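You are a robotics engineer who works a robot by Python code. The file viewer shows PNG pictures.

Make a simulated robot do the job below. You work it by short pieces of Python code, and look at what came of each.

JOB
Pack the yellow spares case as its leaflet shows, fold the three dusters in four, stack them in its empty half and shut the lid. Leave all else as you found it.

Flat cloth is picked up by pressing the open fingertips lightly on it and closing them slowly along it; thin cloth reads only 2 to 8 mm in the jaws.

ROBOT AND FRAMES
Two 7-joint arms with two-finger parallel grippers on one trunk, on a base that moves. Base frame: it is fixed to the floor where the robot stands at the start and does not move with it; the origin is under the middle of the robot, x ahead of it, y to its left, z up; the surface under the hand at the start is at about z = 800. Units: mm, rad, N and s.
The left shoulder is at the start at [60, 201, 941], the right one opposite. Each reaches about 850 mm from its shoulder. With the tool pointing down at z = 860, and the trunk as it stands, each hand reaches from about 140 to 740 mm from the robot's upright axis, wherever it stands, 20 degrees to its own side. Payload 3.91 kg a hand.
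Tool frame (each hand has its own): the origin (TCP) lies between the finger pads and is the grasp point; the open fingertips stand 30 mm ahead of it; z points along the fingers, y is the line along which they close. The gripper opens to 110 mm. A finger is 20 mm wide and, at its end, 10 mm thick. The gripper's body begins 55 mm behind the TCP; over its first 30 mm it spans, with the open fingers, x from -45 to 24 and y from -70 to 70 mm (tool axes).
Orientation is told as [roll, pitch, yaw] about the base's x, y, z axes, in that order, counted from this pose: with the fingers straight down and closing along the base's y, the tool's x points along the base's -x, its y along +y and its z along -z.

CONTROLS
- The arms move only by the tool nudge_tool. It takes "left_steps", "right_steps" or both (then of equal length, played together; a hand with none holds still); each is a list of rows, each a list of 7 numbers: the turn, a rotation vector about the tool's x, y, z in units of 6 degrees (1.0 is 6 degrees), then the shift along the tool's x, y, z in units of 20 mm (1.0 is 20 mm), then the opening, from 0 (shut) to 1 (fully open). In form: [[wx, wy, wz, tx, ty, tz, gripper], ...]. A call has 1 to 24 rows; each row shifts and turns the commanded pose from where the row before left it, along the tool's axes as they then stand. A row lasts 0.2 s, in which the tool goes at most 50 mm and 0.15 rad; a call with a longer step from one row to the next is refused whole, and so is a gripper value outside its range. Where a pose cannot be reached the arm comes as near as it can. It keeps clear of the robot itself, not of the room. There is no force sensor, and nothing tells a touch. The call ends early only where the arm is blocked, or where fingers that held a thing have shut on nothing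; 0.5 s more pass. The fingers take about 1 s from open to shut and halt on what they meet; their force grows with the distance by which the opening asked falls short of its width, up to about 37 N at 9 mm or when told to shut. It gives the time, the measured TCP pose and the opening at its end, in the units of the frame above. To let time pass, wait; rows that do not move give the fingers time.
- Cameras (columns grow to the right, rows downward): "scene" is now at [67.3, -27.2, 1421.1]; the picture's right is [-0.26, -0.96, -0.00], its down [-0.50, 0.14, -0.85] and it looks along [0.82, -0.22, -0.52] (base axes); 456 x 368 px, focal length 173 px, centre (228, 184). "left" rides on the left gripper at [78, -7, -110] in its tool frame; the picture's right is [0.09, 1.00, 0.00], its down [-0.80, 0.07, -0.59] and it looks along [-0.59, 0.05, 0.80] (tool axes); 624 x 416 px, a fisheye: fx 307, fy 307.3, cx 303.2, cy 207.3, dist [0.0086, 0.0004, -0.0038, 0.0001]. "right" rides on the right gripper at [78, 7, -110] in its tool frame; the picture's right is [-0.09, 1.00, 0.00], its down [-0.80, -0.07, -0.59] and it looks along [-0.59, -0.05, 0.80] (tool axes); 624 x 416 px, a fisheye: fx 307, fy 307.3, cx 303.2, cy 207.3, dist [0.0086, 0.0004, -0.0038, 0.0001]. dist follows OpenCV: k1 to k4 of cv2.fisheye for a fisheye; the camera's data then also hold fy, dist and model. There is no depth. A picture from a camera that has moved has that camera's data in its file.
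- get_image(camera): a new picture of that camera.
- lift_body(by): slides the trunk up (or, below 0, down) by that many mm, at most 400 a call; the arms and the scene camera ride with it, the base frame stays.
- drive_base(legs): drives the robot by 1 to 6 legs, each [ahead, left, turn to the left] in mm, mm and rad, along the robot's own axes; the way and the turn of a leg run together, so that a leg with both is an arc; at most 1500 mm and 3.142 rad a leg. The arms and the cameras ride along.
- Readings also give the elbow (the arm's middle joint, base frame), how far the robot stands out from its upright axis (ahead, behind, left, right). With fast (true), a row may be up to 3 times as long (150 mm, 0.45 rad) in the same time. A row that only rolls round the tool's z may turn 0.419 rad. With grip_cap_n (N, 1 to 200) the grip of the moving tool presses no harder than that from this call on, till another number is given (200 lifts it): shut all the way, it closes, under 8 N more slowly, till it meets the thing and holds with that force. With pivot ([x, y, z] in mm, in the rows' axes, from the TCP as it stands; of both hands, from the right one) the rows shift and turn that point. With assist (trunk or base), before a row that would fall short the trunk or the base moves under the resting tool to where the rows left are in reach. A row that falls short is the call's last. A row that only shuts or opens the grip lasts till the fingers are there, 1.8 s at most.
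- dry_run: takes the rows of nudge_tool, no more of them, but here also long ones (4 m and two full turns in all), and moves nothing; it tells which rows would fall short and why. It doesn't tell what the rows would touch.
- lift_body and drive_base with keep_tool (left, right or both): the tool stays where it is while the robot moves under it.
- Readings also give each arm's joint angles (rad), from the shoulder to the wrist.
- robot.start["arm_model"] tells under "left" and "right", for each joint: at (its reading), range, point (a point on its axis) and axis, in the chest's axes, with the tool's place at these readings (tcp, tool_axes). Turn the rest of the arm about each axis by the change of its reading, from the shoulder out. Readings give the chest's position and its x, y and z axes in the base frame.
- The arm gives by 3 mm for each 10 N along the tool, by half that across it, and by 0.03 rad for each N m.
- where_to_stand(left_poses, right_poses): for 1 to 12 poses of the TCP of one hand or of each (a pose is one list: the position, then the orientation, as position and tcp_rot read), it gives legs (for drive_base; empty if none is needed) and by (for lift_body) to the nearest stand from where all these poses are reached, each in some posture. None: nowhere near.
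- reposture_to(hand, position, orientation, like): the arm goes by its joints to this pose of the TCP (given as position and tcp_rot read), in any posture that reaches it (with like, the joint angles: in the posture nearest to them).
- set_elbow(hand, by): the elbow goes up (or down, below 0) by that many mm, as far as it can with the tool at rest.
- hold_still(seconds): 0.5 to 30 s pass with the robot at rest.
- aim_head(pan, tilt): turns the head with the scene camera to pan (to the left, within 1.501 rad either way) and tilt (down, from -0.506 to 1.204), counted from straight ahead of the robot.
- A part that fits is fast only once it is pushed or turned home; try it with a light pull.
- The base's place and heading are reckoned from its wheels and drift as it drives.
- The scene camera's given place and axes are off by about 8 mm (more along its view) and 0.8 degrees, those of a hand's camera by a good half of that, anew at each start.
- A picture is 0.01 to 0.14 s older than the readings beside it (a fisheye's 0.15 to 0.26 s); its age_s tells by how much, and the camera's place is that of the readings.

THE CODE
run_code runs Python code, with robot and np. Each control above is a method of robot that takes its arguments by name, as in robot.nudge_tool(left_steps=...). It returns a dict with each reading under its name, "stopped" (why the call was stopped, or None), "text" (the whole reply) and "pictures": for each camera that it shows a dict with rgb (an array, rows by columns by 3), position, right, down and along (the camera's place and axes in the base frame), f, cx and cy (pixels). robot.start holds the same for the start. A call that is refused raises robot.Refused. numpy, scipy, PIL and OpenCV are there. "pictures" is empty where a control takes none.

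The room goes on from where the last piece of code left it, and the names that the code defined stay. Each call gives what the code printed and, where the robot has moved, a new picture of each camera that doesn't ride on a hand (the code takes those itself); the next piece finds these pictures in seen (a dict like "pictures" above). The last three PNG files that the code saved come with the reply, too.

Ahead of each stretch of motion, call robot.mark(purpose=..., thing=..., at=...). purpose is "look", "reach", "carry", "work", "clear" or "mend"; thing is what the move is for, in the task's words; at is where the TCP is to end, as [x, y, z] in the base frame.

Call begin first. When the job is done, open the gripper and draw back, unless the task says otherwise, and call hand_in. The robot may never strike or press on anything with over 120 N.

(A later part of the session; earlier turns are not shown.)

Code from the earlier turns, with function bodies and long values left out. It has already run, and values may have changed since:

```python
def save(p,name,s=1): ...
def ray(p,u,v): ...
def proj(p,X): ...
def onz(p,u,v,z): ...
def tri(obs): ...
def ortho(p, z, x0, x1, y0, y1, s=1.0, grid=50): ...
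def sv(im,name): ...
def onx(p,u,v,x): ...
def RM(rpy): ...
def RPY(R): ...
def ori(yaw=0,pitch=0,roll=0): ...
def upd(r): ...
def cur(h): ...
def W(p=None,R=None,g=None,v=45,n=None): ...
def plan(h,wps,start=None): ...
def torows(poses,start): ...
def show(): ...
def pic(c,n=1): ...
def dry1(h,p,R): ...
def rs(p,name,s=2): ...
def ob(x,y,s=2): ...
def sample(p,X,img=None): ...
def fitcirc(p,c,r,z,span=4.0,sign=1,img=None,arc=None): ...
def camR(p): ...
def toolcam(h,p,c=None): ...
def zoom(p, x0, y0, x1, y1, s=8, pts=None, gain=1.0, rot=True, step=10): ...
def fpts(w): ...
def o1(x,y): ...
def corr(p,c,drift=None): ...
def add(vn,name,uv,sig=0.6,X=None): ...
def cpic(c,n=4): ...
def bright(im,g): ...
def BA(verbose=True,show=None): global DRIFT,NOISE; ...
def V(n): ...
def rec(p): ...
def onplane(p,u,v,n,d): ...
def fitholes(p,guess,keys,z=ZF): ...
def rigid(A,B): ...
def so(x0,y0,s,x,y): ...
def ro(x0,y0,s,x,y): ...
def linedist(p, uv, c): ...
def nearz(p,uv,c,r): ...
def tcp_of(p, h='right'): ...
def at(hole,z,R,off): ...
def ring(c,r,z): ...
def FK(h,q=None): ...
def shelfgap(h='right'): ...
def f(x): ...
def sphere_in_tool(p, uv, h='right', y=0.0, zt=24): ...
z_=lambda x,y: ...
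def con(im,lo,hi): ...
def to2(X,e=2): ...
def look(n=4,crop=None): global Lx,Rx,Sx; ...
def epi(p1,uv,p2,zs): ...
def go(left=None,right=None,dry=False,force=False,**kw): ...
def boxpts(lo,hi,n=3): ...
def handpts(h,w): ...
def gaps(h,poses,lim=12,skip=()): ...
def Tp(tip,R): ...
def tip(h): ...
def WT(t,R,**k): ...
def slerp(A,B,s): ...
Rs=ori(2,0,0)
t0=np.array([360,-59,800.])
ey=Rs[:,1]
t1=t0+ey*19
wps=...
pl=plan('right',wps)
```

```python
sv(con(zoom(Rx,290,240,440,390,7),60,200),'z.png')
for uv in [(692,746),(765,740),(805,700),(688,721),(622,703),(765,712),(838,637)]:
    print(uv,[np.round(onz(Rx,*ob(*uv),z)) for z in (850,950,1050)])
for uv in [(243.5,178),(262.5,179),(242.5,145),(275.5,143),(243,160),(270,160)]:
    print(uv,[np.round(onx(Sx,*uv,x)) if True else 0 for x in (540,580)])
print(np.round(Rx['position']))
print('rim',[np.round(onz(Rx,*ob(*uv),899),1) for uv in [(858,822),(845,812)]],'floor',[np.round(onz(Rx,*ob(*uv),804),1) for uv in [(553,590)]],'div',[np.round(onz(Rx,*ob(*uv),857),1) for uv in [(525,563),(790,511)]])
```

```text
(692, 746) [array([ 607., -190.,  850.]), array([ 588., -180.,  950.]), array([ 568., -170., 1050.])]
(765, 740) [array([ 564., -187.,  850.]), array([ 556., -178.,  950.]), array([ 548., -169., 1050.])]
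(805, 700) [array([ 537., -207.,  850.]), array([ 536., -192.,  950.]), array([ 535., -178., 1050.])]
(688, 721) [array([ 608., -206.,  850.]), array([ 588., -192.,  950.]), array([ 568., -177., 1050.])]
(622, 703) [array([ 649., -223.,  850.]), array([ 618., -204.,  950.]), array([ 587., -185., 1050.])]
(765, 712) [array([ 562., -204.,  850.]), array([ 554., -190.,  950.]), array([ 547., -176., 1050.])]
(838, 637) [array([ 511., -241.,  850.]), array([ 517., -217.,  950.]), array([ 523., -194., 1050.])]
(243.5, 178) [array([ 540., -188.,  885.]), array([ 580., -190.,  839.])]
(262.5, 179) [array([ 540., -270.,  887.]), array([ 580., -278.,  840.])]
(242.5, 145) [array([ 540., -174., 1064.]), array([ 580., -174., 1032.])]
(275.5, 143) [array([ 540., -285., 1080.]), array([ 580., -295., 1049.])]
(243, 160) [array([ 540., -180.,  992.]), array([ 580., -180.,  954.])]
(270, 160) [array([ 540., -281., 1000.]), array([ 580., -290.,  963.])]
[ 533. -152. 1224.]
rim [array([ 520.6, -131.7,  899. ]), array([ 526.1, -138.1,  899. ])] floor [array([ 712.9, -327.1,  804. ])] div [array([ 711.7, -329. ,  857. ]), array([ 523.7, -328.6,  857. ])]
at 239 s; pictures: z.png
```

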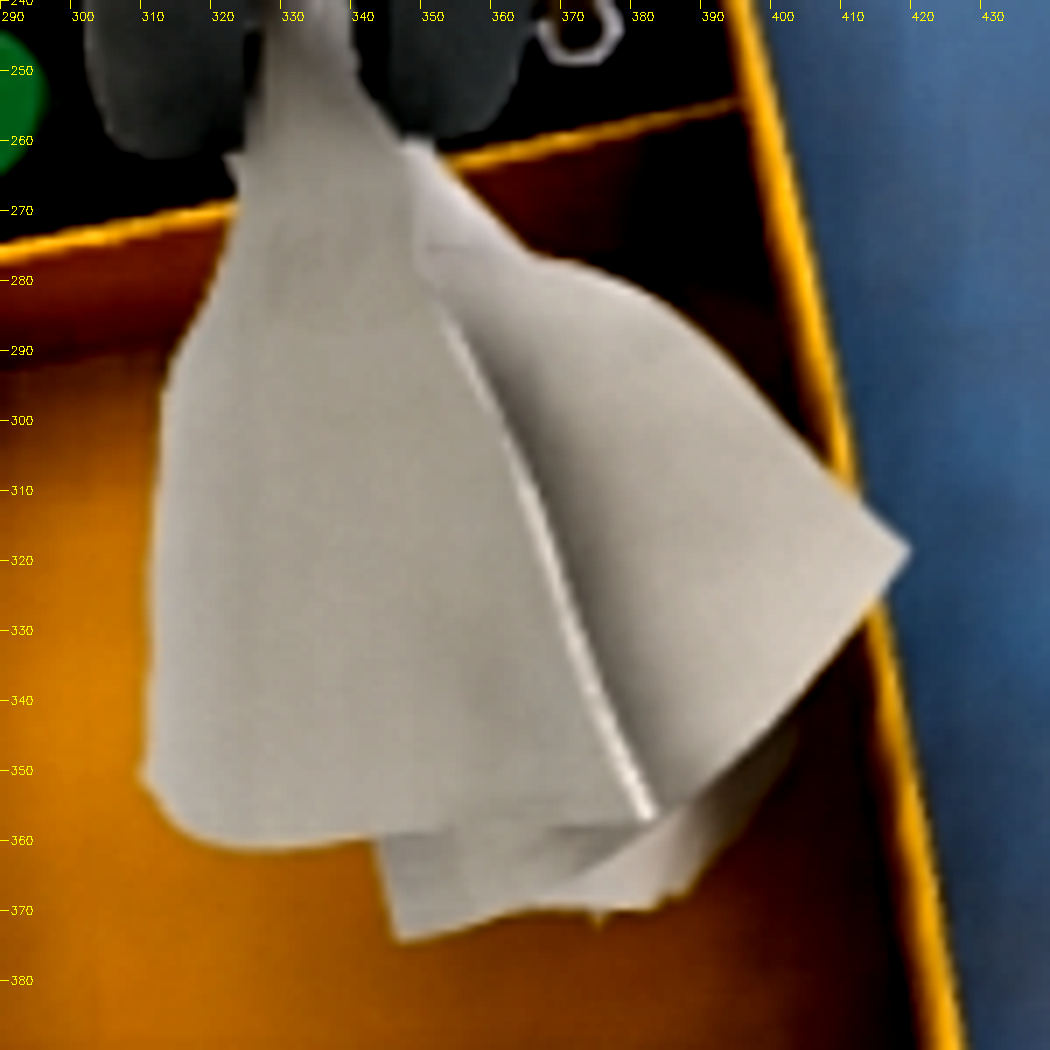

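```python
robot.mark(purpose="work",thing="grey duster",at=[640,-234,990])
wps=[WT([556,-234,1043],ori(-90,0,16),g=0,v=18),WT([572,-234,1033],ori(-90,0,16),g=0,v=16),WT([603,-234,1008],ori(-90,0,16),g=0,v=18),WT([645,-234,962],ori(-90,0,16),g=0,v=20)]
pl=plan('right',wps); print(len(pl), gaps('right',pl))
r=go(right=wps,cmd=True)
look(3)
rs(Rx,'r.png')
sv(zoom(Sx,200,90,340,210,7,rot=False),'s.png')
```

```text
12 {}
rows 12
left [279.2 196.8 895.6] [  22.2    0.3 -114.8] w 13.7 elbow [-87.0, 276.0, 1178.0] q [2.264, 0.771, 1.883, 2.314, -1.023, 0.901, -1.899]
right [ 635.8 -234.   992. ] [ 16.2  -0.2 -90. ] w 7.6 elbow [284.0, -319.0, 1257.0] q [-0.569, 0.911, -0.421, 1.023, -0.098, 1.084, 1.881]
t 242.9 base [2.1, -180.1, -0.0] chest [1.7, -178.2, 1012.2]
at 243 s; pictures: scene, r.png, s.png
```

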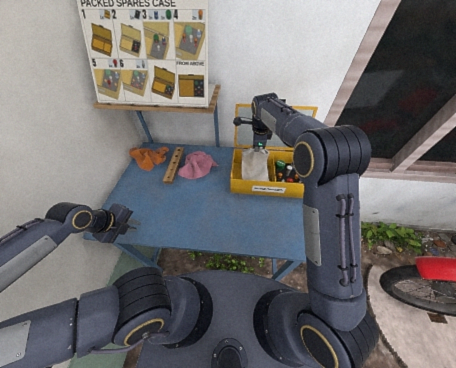

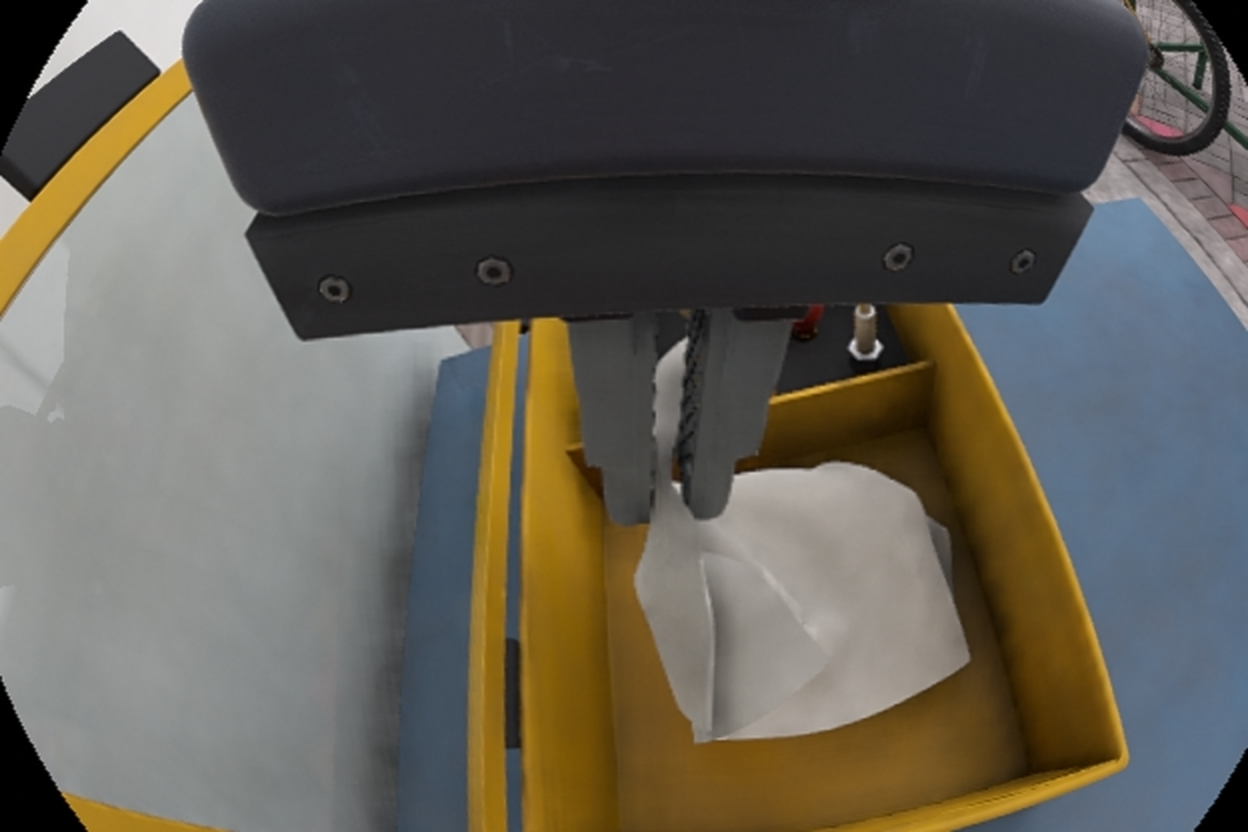

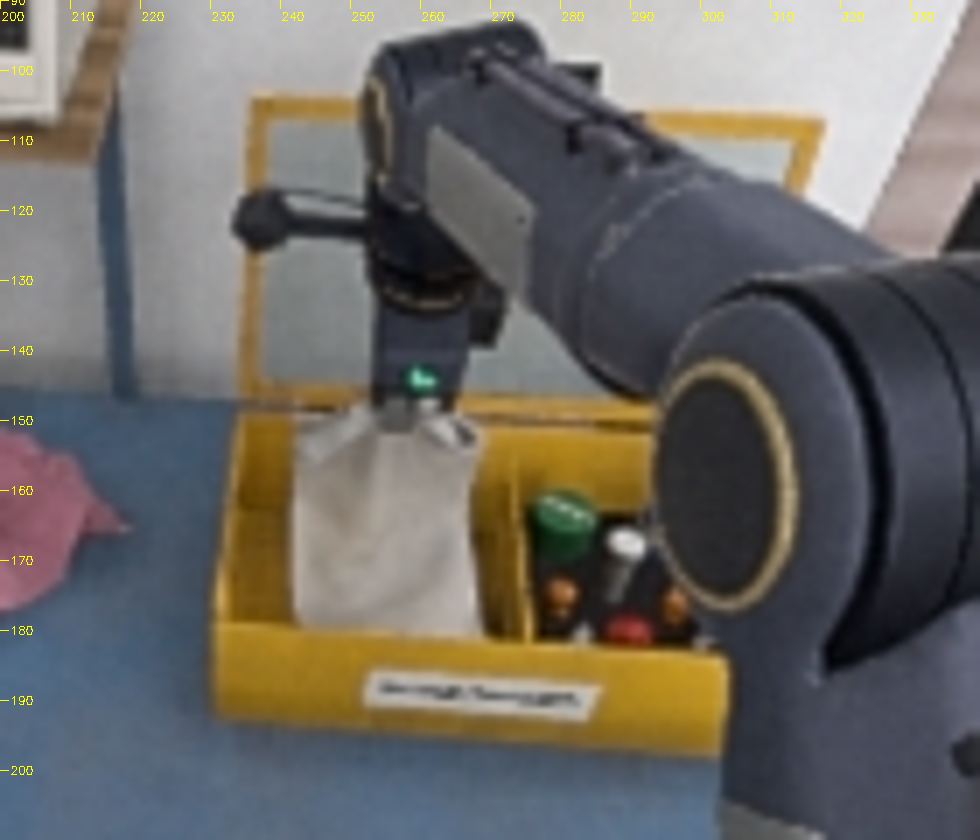

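```python
sv(con(zoom(Rx,300,210,510,390,5),60,200),'z.png')
sv(ortho(Rx,807,510,730,-340,-125,4,grid=25),'o.png')
```

```text
at 243 s; pictures: z.png, o.png
```

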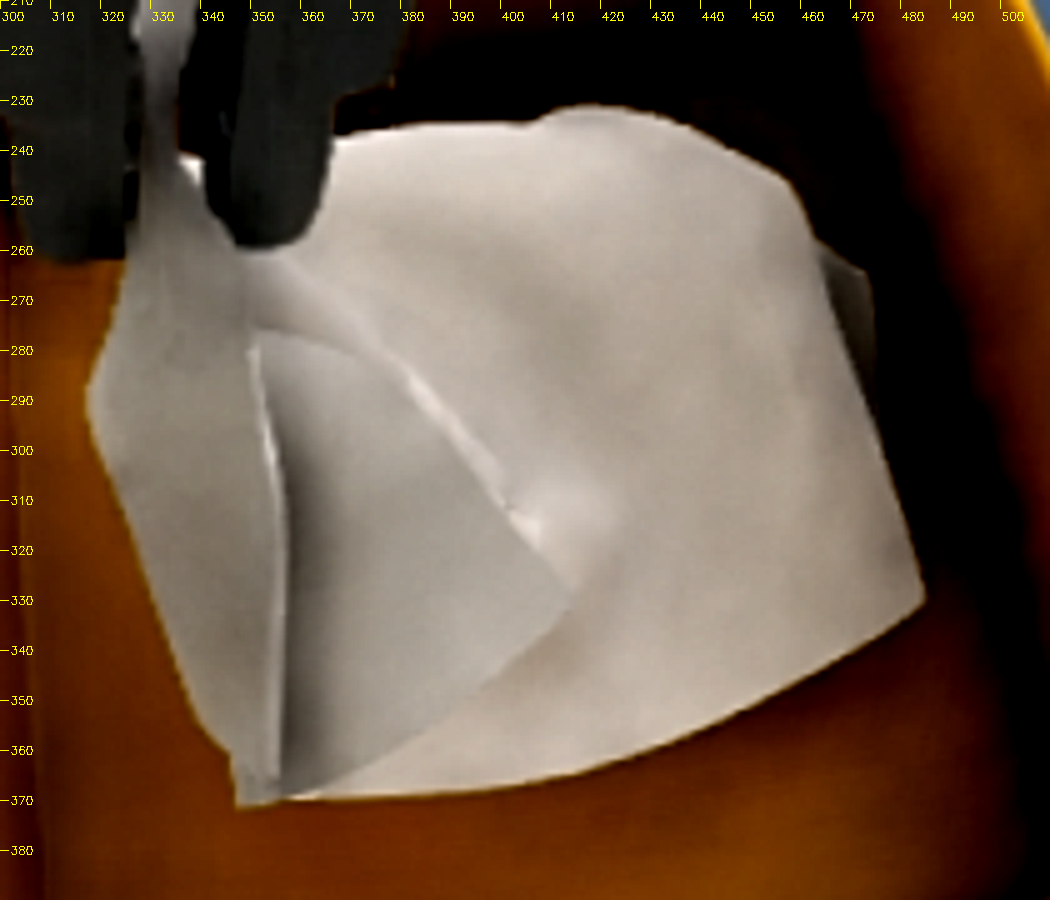

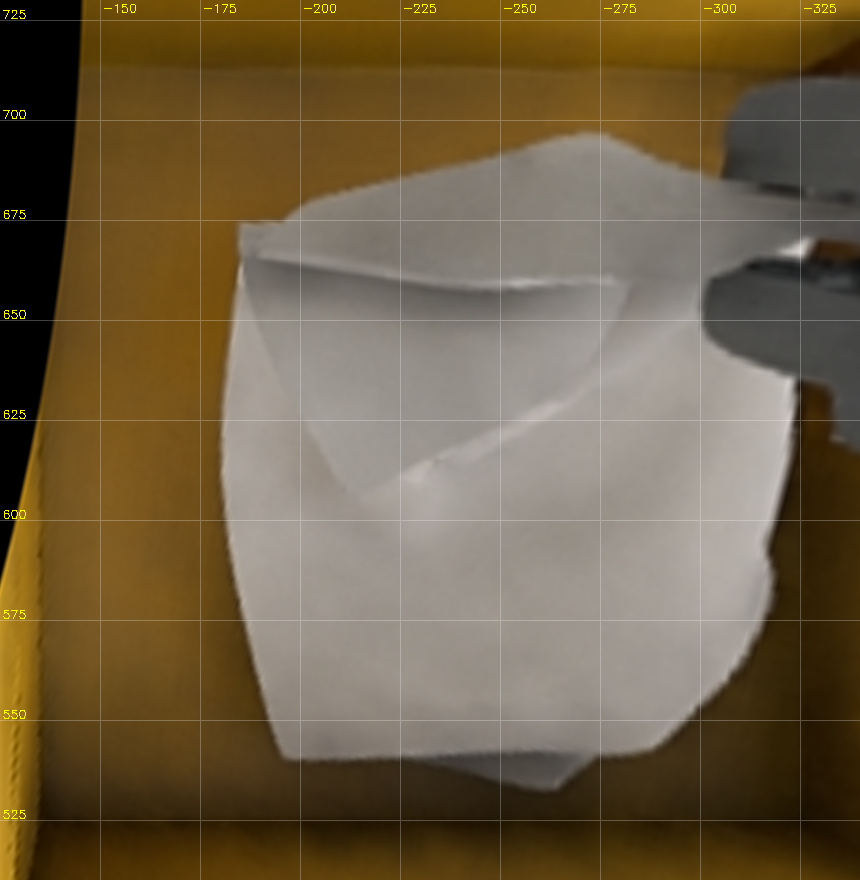

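```python
robot.mark(purpose="work",thing="grey duster",at=[688,-230,1015])
wps=[WT([675,-231,985],ori(-90,0,22),g=0,v=20),WT([700,-228,988],ori(-90,0,26),g=0,v=13)]
pl=plan('right',wps); print(len(pl), gaps('right',pl))
r=go(right=wps,cmd=True)
look(3)
rs(Rx,'r.png')
sv(ortho(Rx,807,510,730,-340,-125,4,grid=25),'o.png')
sv(zoom(Sx,200,90,340,210,7,rot=False),'s.png')
```

```text
4 {}
rows 4
left [279.2 196.9 895.5] [  22.1    0.3 -114.8] w 13.7 elbow [-87.0, 276.0, 1178.0] q [2.265, 0.771, 1.885, 2.314, -1.023, 0.901, -1.899]
right [ 686.4 -227.7 1016.5] [ 26.   -0.1 -90. ] w 7.6 elbow [296.0, -310.1, 1242.0] q [-0.555, 0.97, -0.438, 0.88, -0.117, 1.004, 1.887]
t 244.2 base [2.1, -180.1, -0.0] chest [1.8, -178.2, 1012.2]
at 245 s; pictures: scene, r.png, o.png, s.png
```

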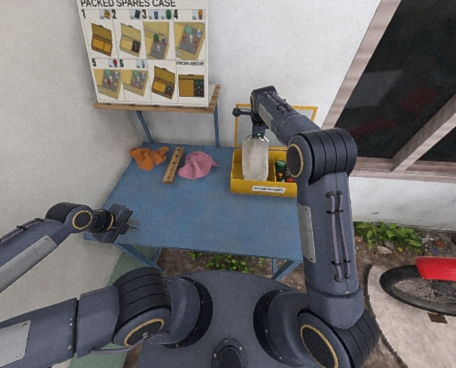

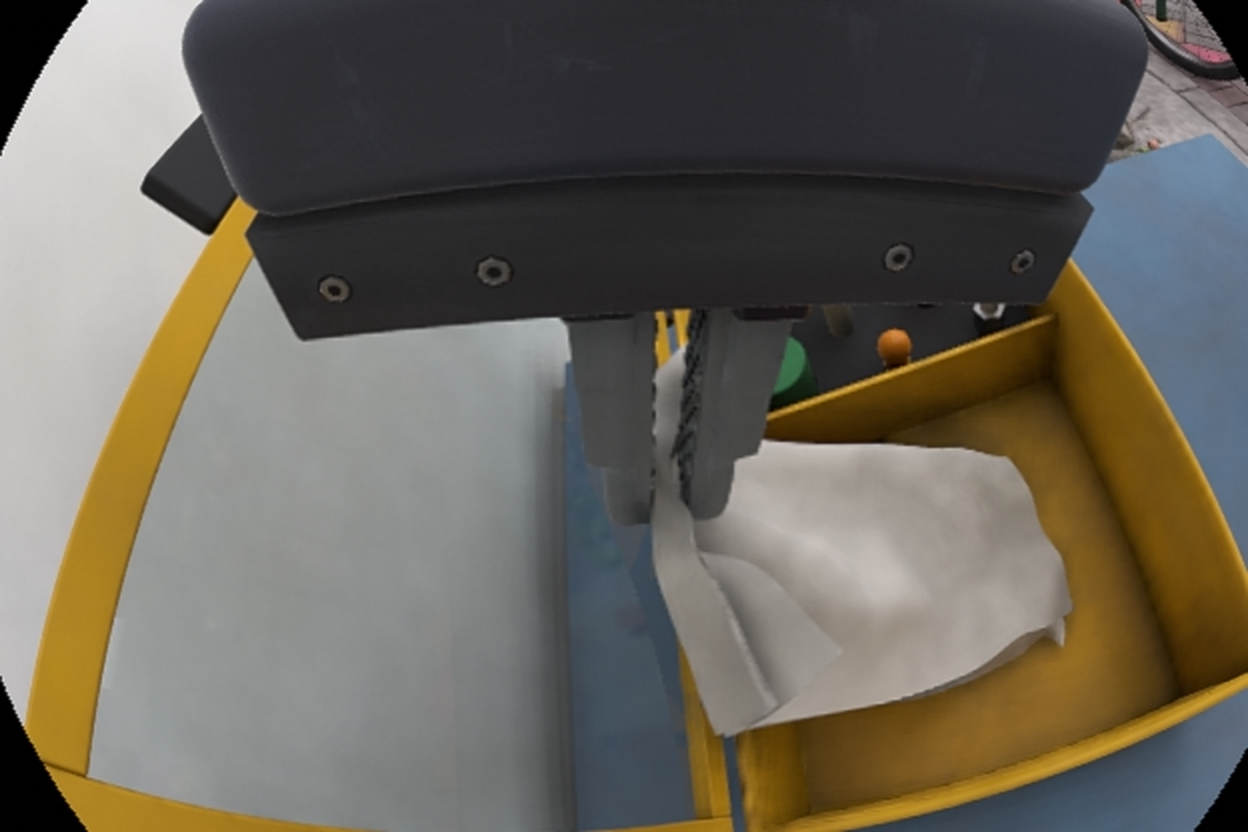

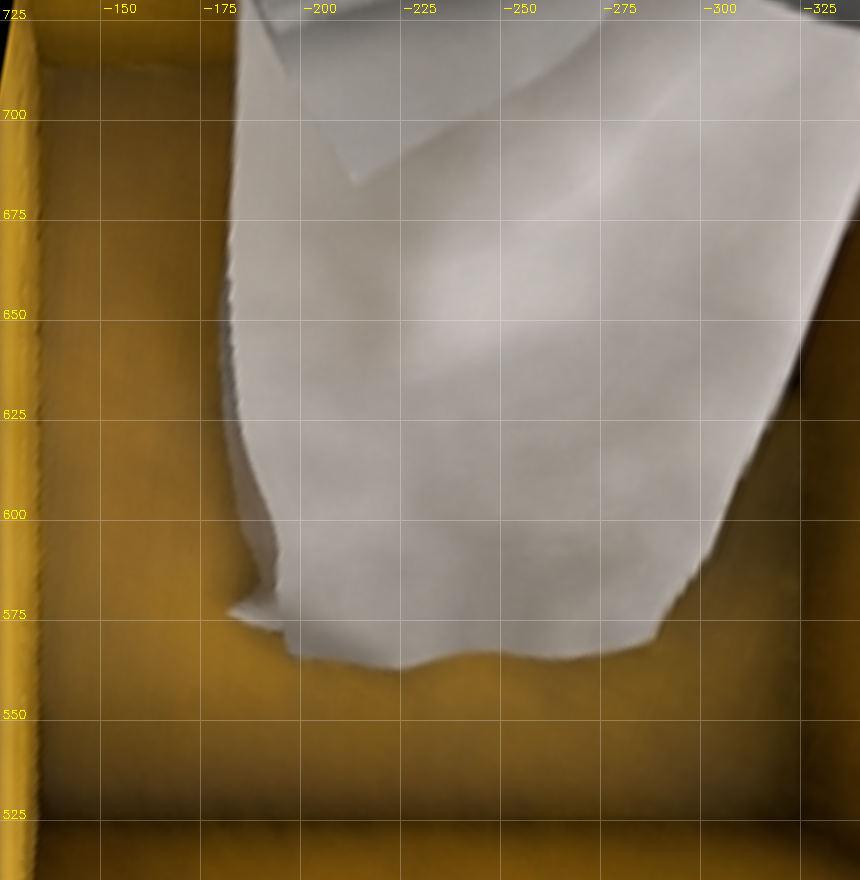

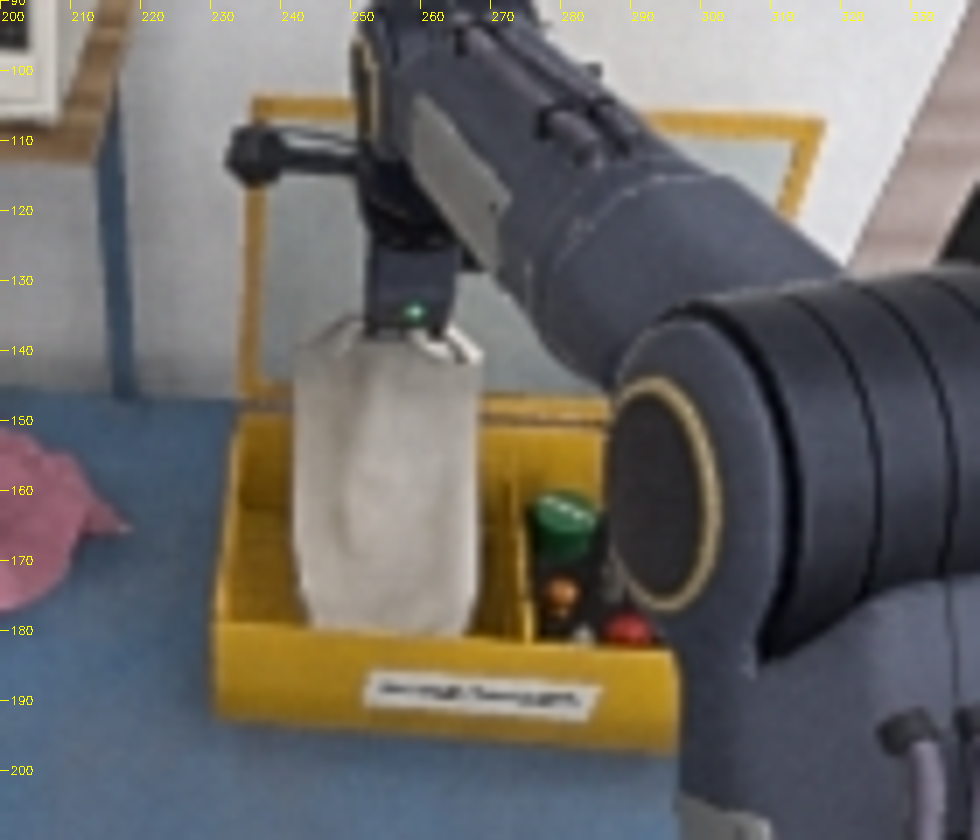

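```python
robot.mark(purpose="mend",thing="grey duster",at=[467,-231,1080])
wps=[WT([640,-230,1055],ori(-90,0,20),g=0,v=30),WT([560,-231,1062],ori(-90,0,16),g=0,v=28),WT([500,-231,1056],ori(-90,0,16),g=0,v=20),WT([475,-231,1050],ori(-90,0,16),g=0,v=13)]
pl=plan('right',wps); print(len(pl), gaps('right',pl))
r=go(right=wps,cmd=True)
look(3)
rs(Rx,'r.png')
sv(zoom(Sx,200,90,340,210,7,rot=False),'s.png')
```

```text
12 {}
rows 12
left [279.  196.9 895.6] [  22.2    0.3 -114.8] w 13.7 elbow [-87.0, 276.0, 1178.0] q [2.262, 0.771, 1.881, 2.313, -1.023, 0.901, -1.899]
right [ 466.3 -230.3 1080.7] [ 16.1   0.  -89.9] w 7.6 elbow [140.0, -378.0, 1341.0] q [-0.958, 0.431, -0.504, 1.553, -0.255, 1.126, 2.117]
t 247.6 base [2.1, -180.1, -0.0] chest [1.2, -178.3, 1012.2]
at 248 s; pictures: scene, r.png, s.png
```

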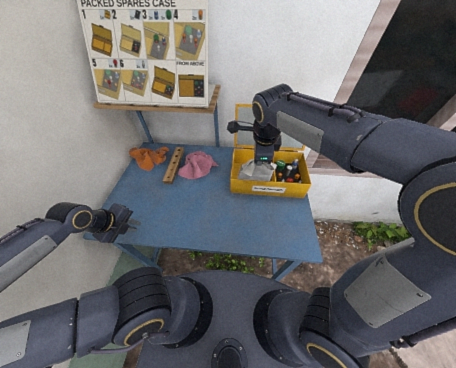

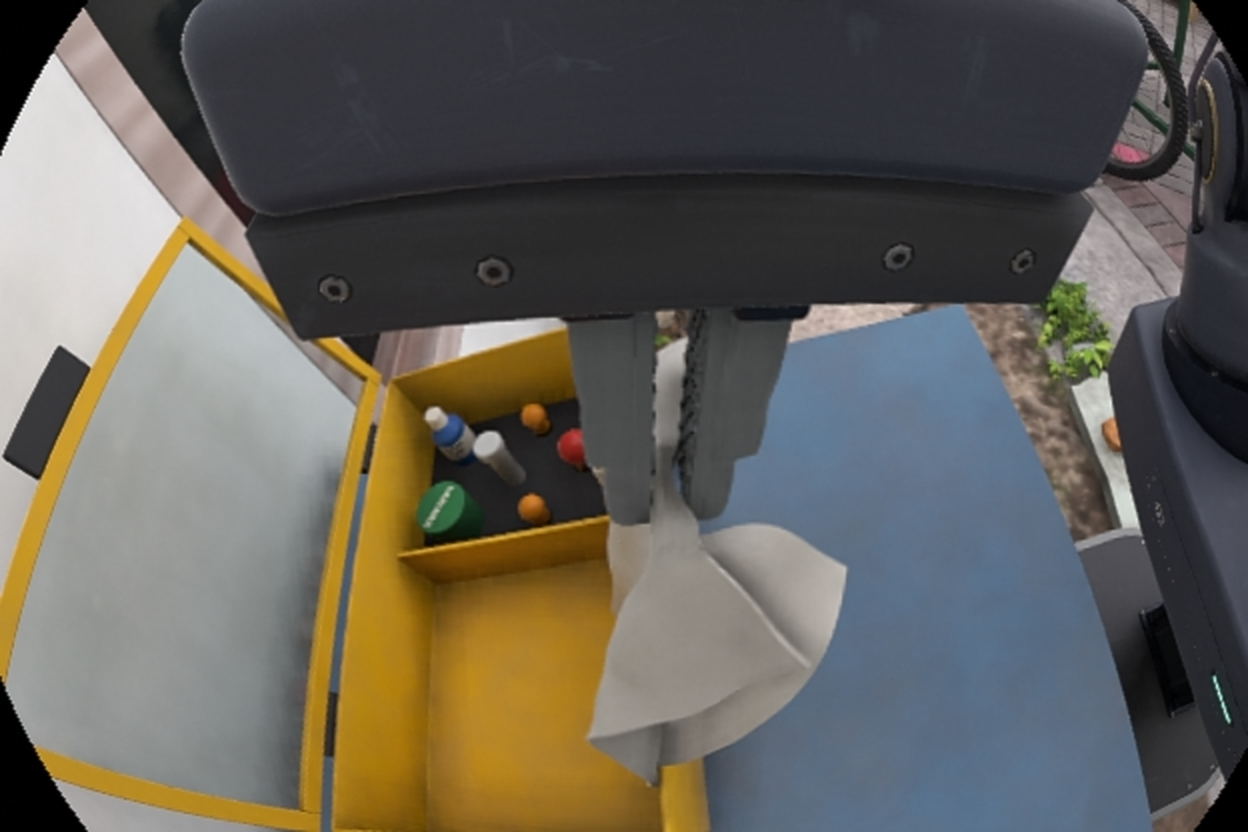

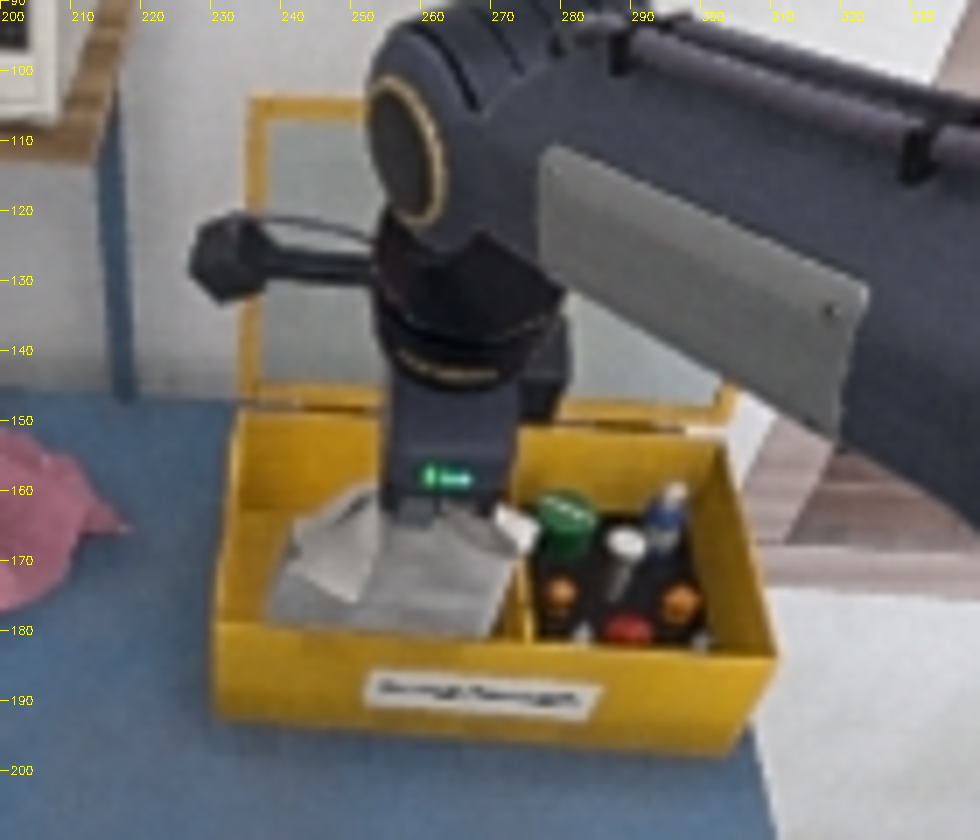

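```python
robot.mark(purpose="work",thing="grey duster",at=[660,-231,985])
wps=[WT([478,-231,1033],ori(-90,0,16),g=0,v=10),WT([492,-231,1025],ori(-90,0,16),g=0,v=10),WT([530,-231,1019],ori(-90,0,16),g=0,v=14),WT([572,-231,1012],ori(-90,0,16),g=0,v=16),WT([622,-231,990],ori(-90,0,18),g=0,v=20),WT([670,-231,958],ori(-90,0,20),g=0,v=20)]
pl=plan('right',wps); print(len(pl), gaps('right',pl))
r=go(right=wps,cmd=True)
look(3)
rs(Rx,'r.png')
sv(ortho(Rx,807,510,730,-340,-125,4,grid=25),'o.png')
sv(zoom(Sx,200,90,340,210,7,rot=False),'s.png')
```

```text
16 {}
rows 16
left [279.1 196.8 895.6] [  22.2    0.3 -114.8] w 13.7 elbow [-87.0, 276.0, 1178.0] q [2.265, 0.771, 1.885, 2.314, -1.023, 0.901, -1.899]
right [ 659.3 -231.3  987.8] [ 20.1  -0.2 -89.9] w 7.6 elbow [293.0, -314.0, 1247.0] q [-0.557, 0.951, -0.428, 0.976, -0.099, 1.023, 1.881]
t 251.6 base [2.1, -180.1, -0.0] chest [1.8, -178.2, 1012.2]
at 252 s; pictures: scene, r.png, o.png, s.png
```

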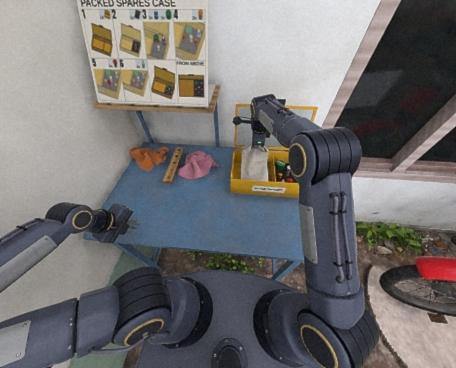

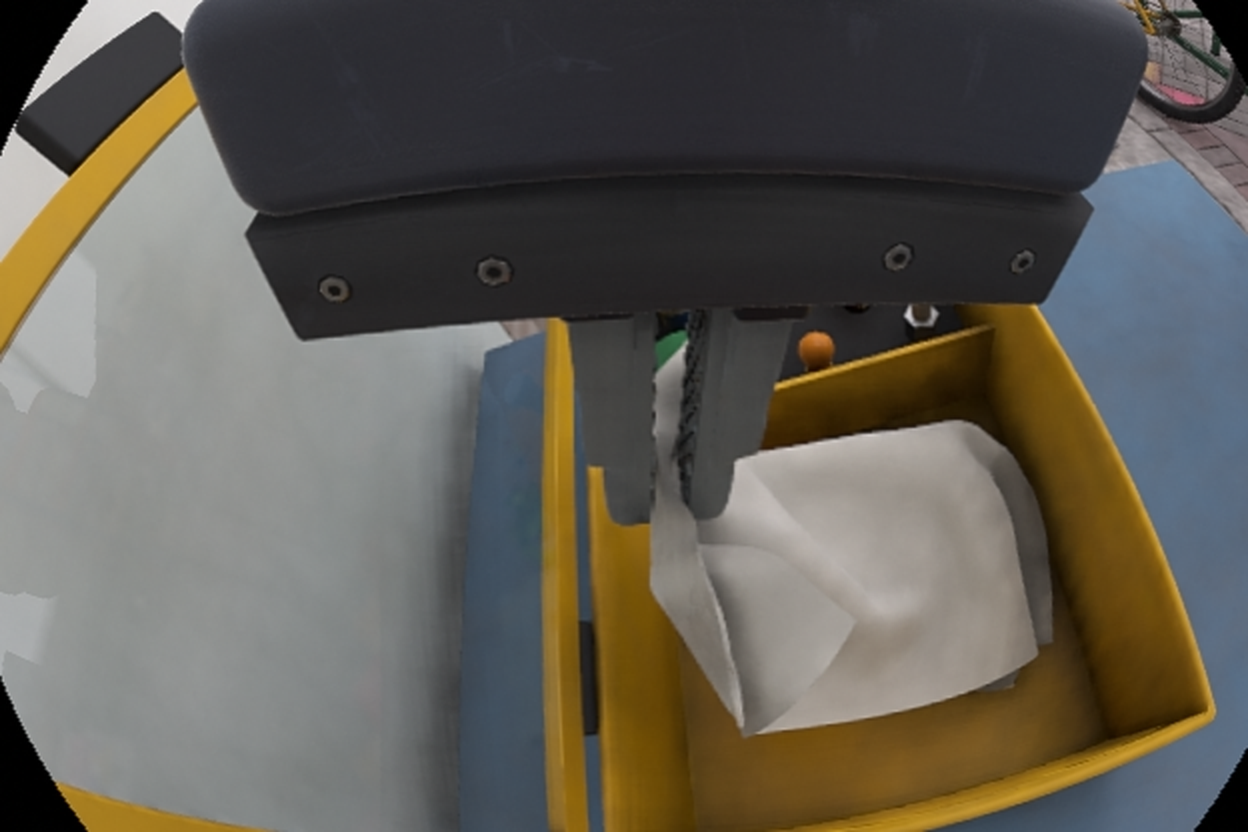

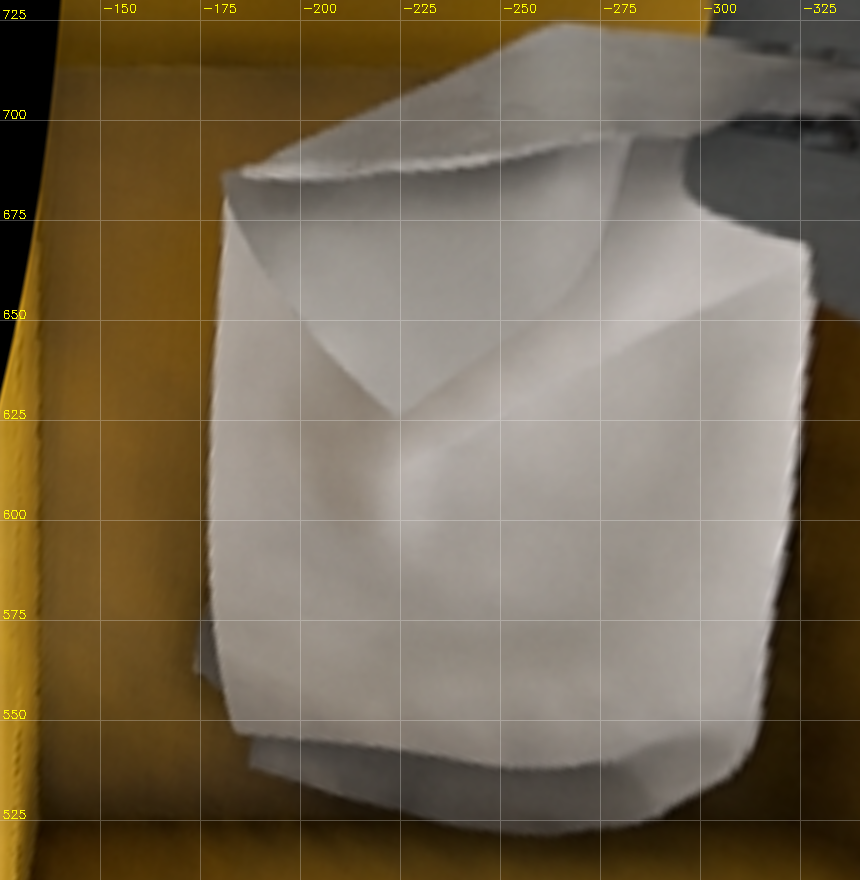

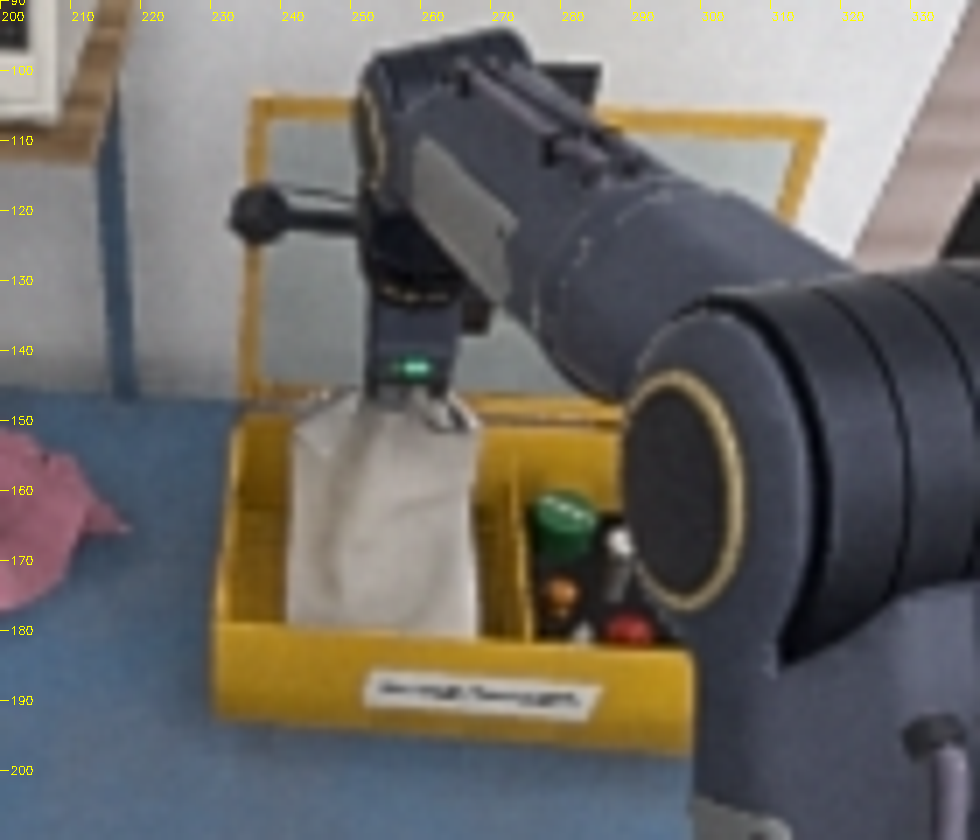

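```python
robot.mark(purpose="work",thing="grey duster",at=[576,-243,872])
wps=[WT([674,-236,925],ori(-90,0,17),g=0,v=20),WT([652,-240,898],ori(-90,0,12),g=0,v=20),WT([615,-243,874],ori(-90,0,5),g=0,v=22),WT([580,-243,856],ori(-90,0,-2),g=0,v=20),WT([574,-243,842],ori(-90,0,-4),g=0,v=10)]
pl=plan('right',wps); print(len(pl), gaps('right',pl))
r=go(right=wps,cmd=True)
look(3)
rs(Rx,'r.png')
sv(ortho(Rx,812,510,730,-340,-125,4,grid=25),'o.png')
sv(zoom(Sx,200,90,340,210,7,rot=False),'s.png')
```

```text
10 {}
rows 10
left [279.2 196.9 895.6] [  22.2    0.3 -114.8] w 13.7 elbow [-88.0, 276.0, 1177.0] q [2.267, 0.771, 1.888, 2.313, -1.019, 0.904, -1.899]
right [ 575.6 -243.3  873.1] [ -3.7  -0.4 -89.9] w 7.6 elbow [320.0, -322.0, 1218.0] q [-0.459, 1.033, -0.339, 1.124, -0.04, 1.169, 1.848]
t 254.2 base [2.1, -180.1, -0.0] chest [1.8, -178.3, 1011.2]
at 254 s; pictures: scene, r.png, o.png, s.png
```

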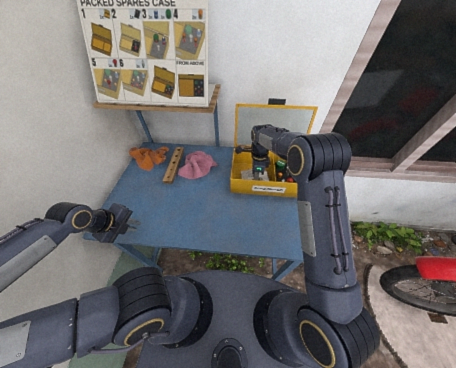

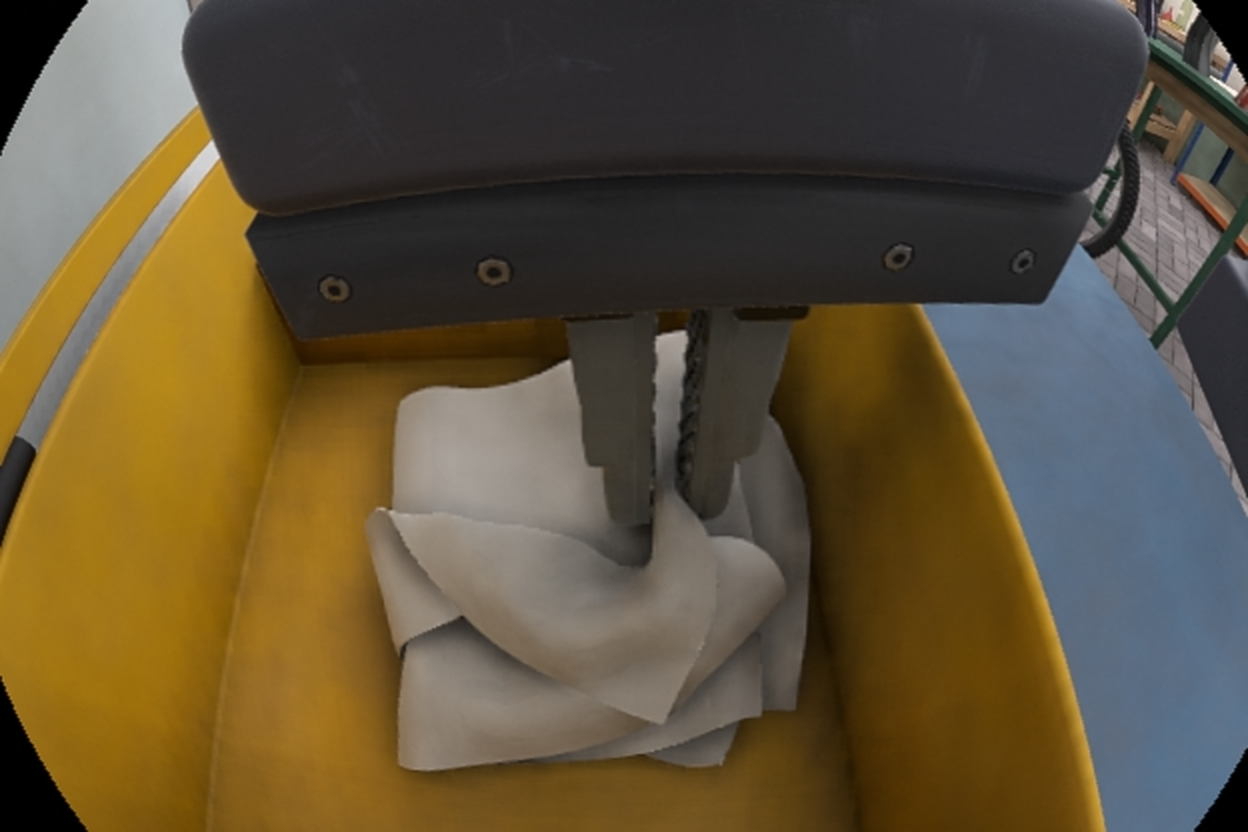

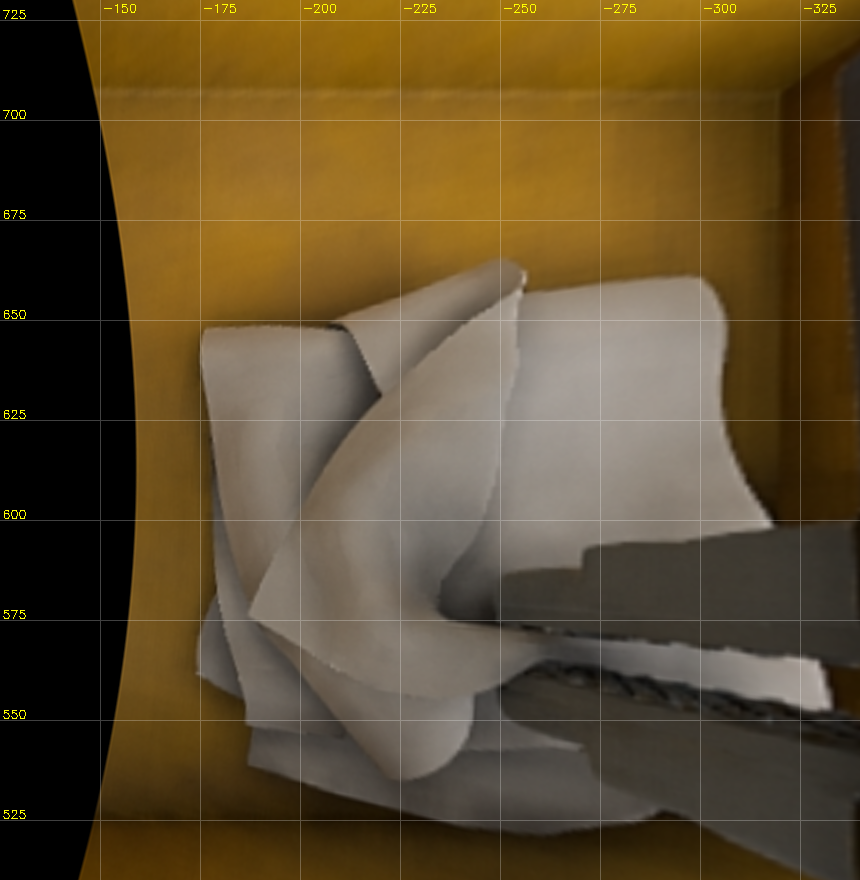

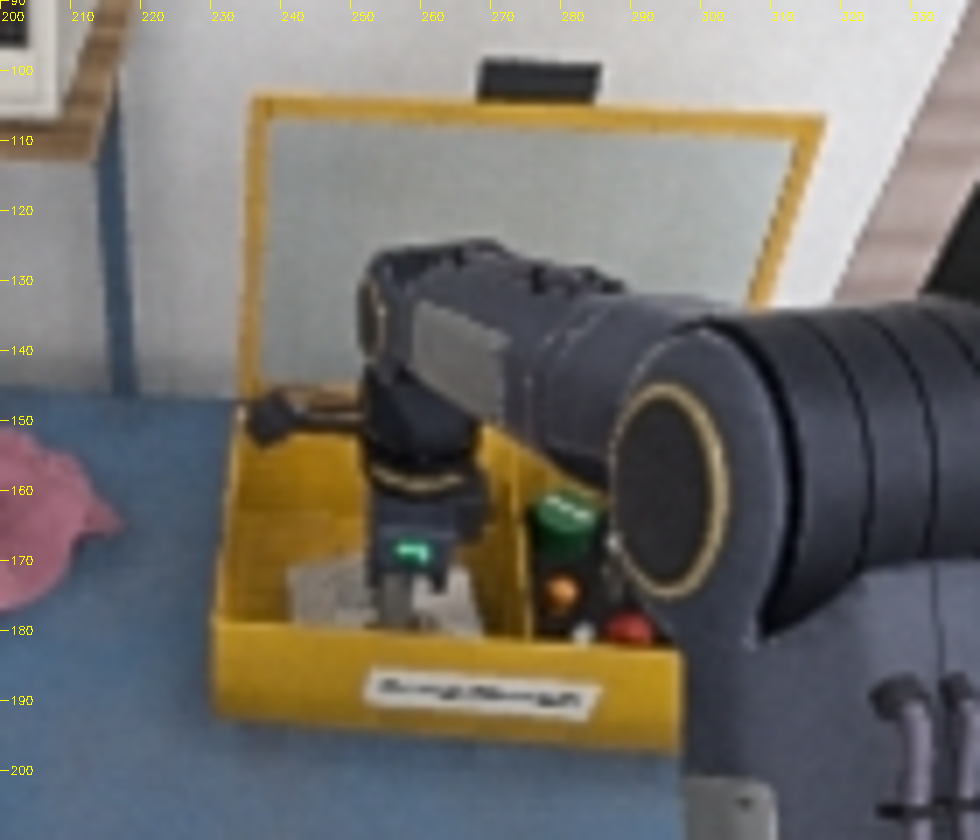

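```python
robot.mark(purpose="clear",thing="grey duster",at=[572,-240,920])
R_=ori(-90,0,-2)
wps=[WT([572,-243,822],R_,g=0,v=10),WT([572,-243,822],R_,g=30/110,n=1),WT([572,-243,822],R_,g=30/110,n=2),WT([570,-243,845],R_,g=30/110,v=12),WT([572,-240,890],R_,g=30/110,v=25)]
pl=plan('right',wps); print(len(pl), gaps('right',pl))
r=go(right=wps,cmd=True)
look(3)
rs(Rx,'r.png')
sv(ortho(Rx,812,510,730,-340,-125,4,grid=25),'o.png')
sv(zoom(Sx,220,140,300,200,12,rot=False),'s.png')
```

```text
10 {('body', 'caseF'): (9.9, 2)}
rows 10
left [279.3 196.8 895.5] [  22.1    0.3 -114.8] w 13.7 elbow [-87.0, 276.0, 1177.0] q [2.265, 0.771, 1.888, 2.313, -1.019, 0.904, -1.899]
right [ 573.  -239.8  921.7] [ -1.7  -0.3 -89.9] w 29.6 elbow [300.0, -325.0, 1242.0] q [-0.508, 0.951, -0.354, 1.126, -0.049, 1.225, 1.864]
t 257.1 base [2.1, -180.1, -0.0] chest [1.7, -178.2, 1011.2]
at 257 s; pictures: scene, r.png, o.png, s.png
```

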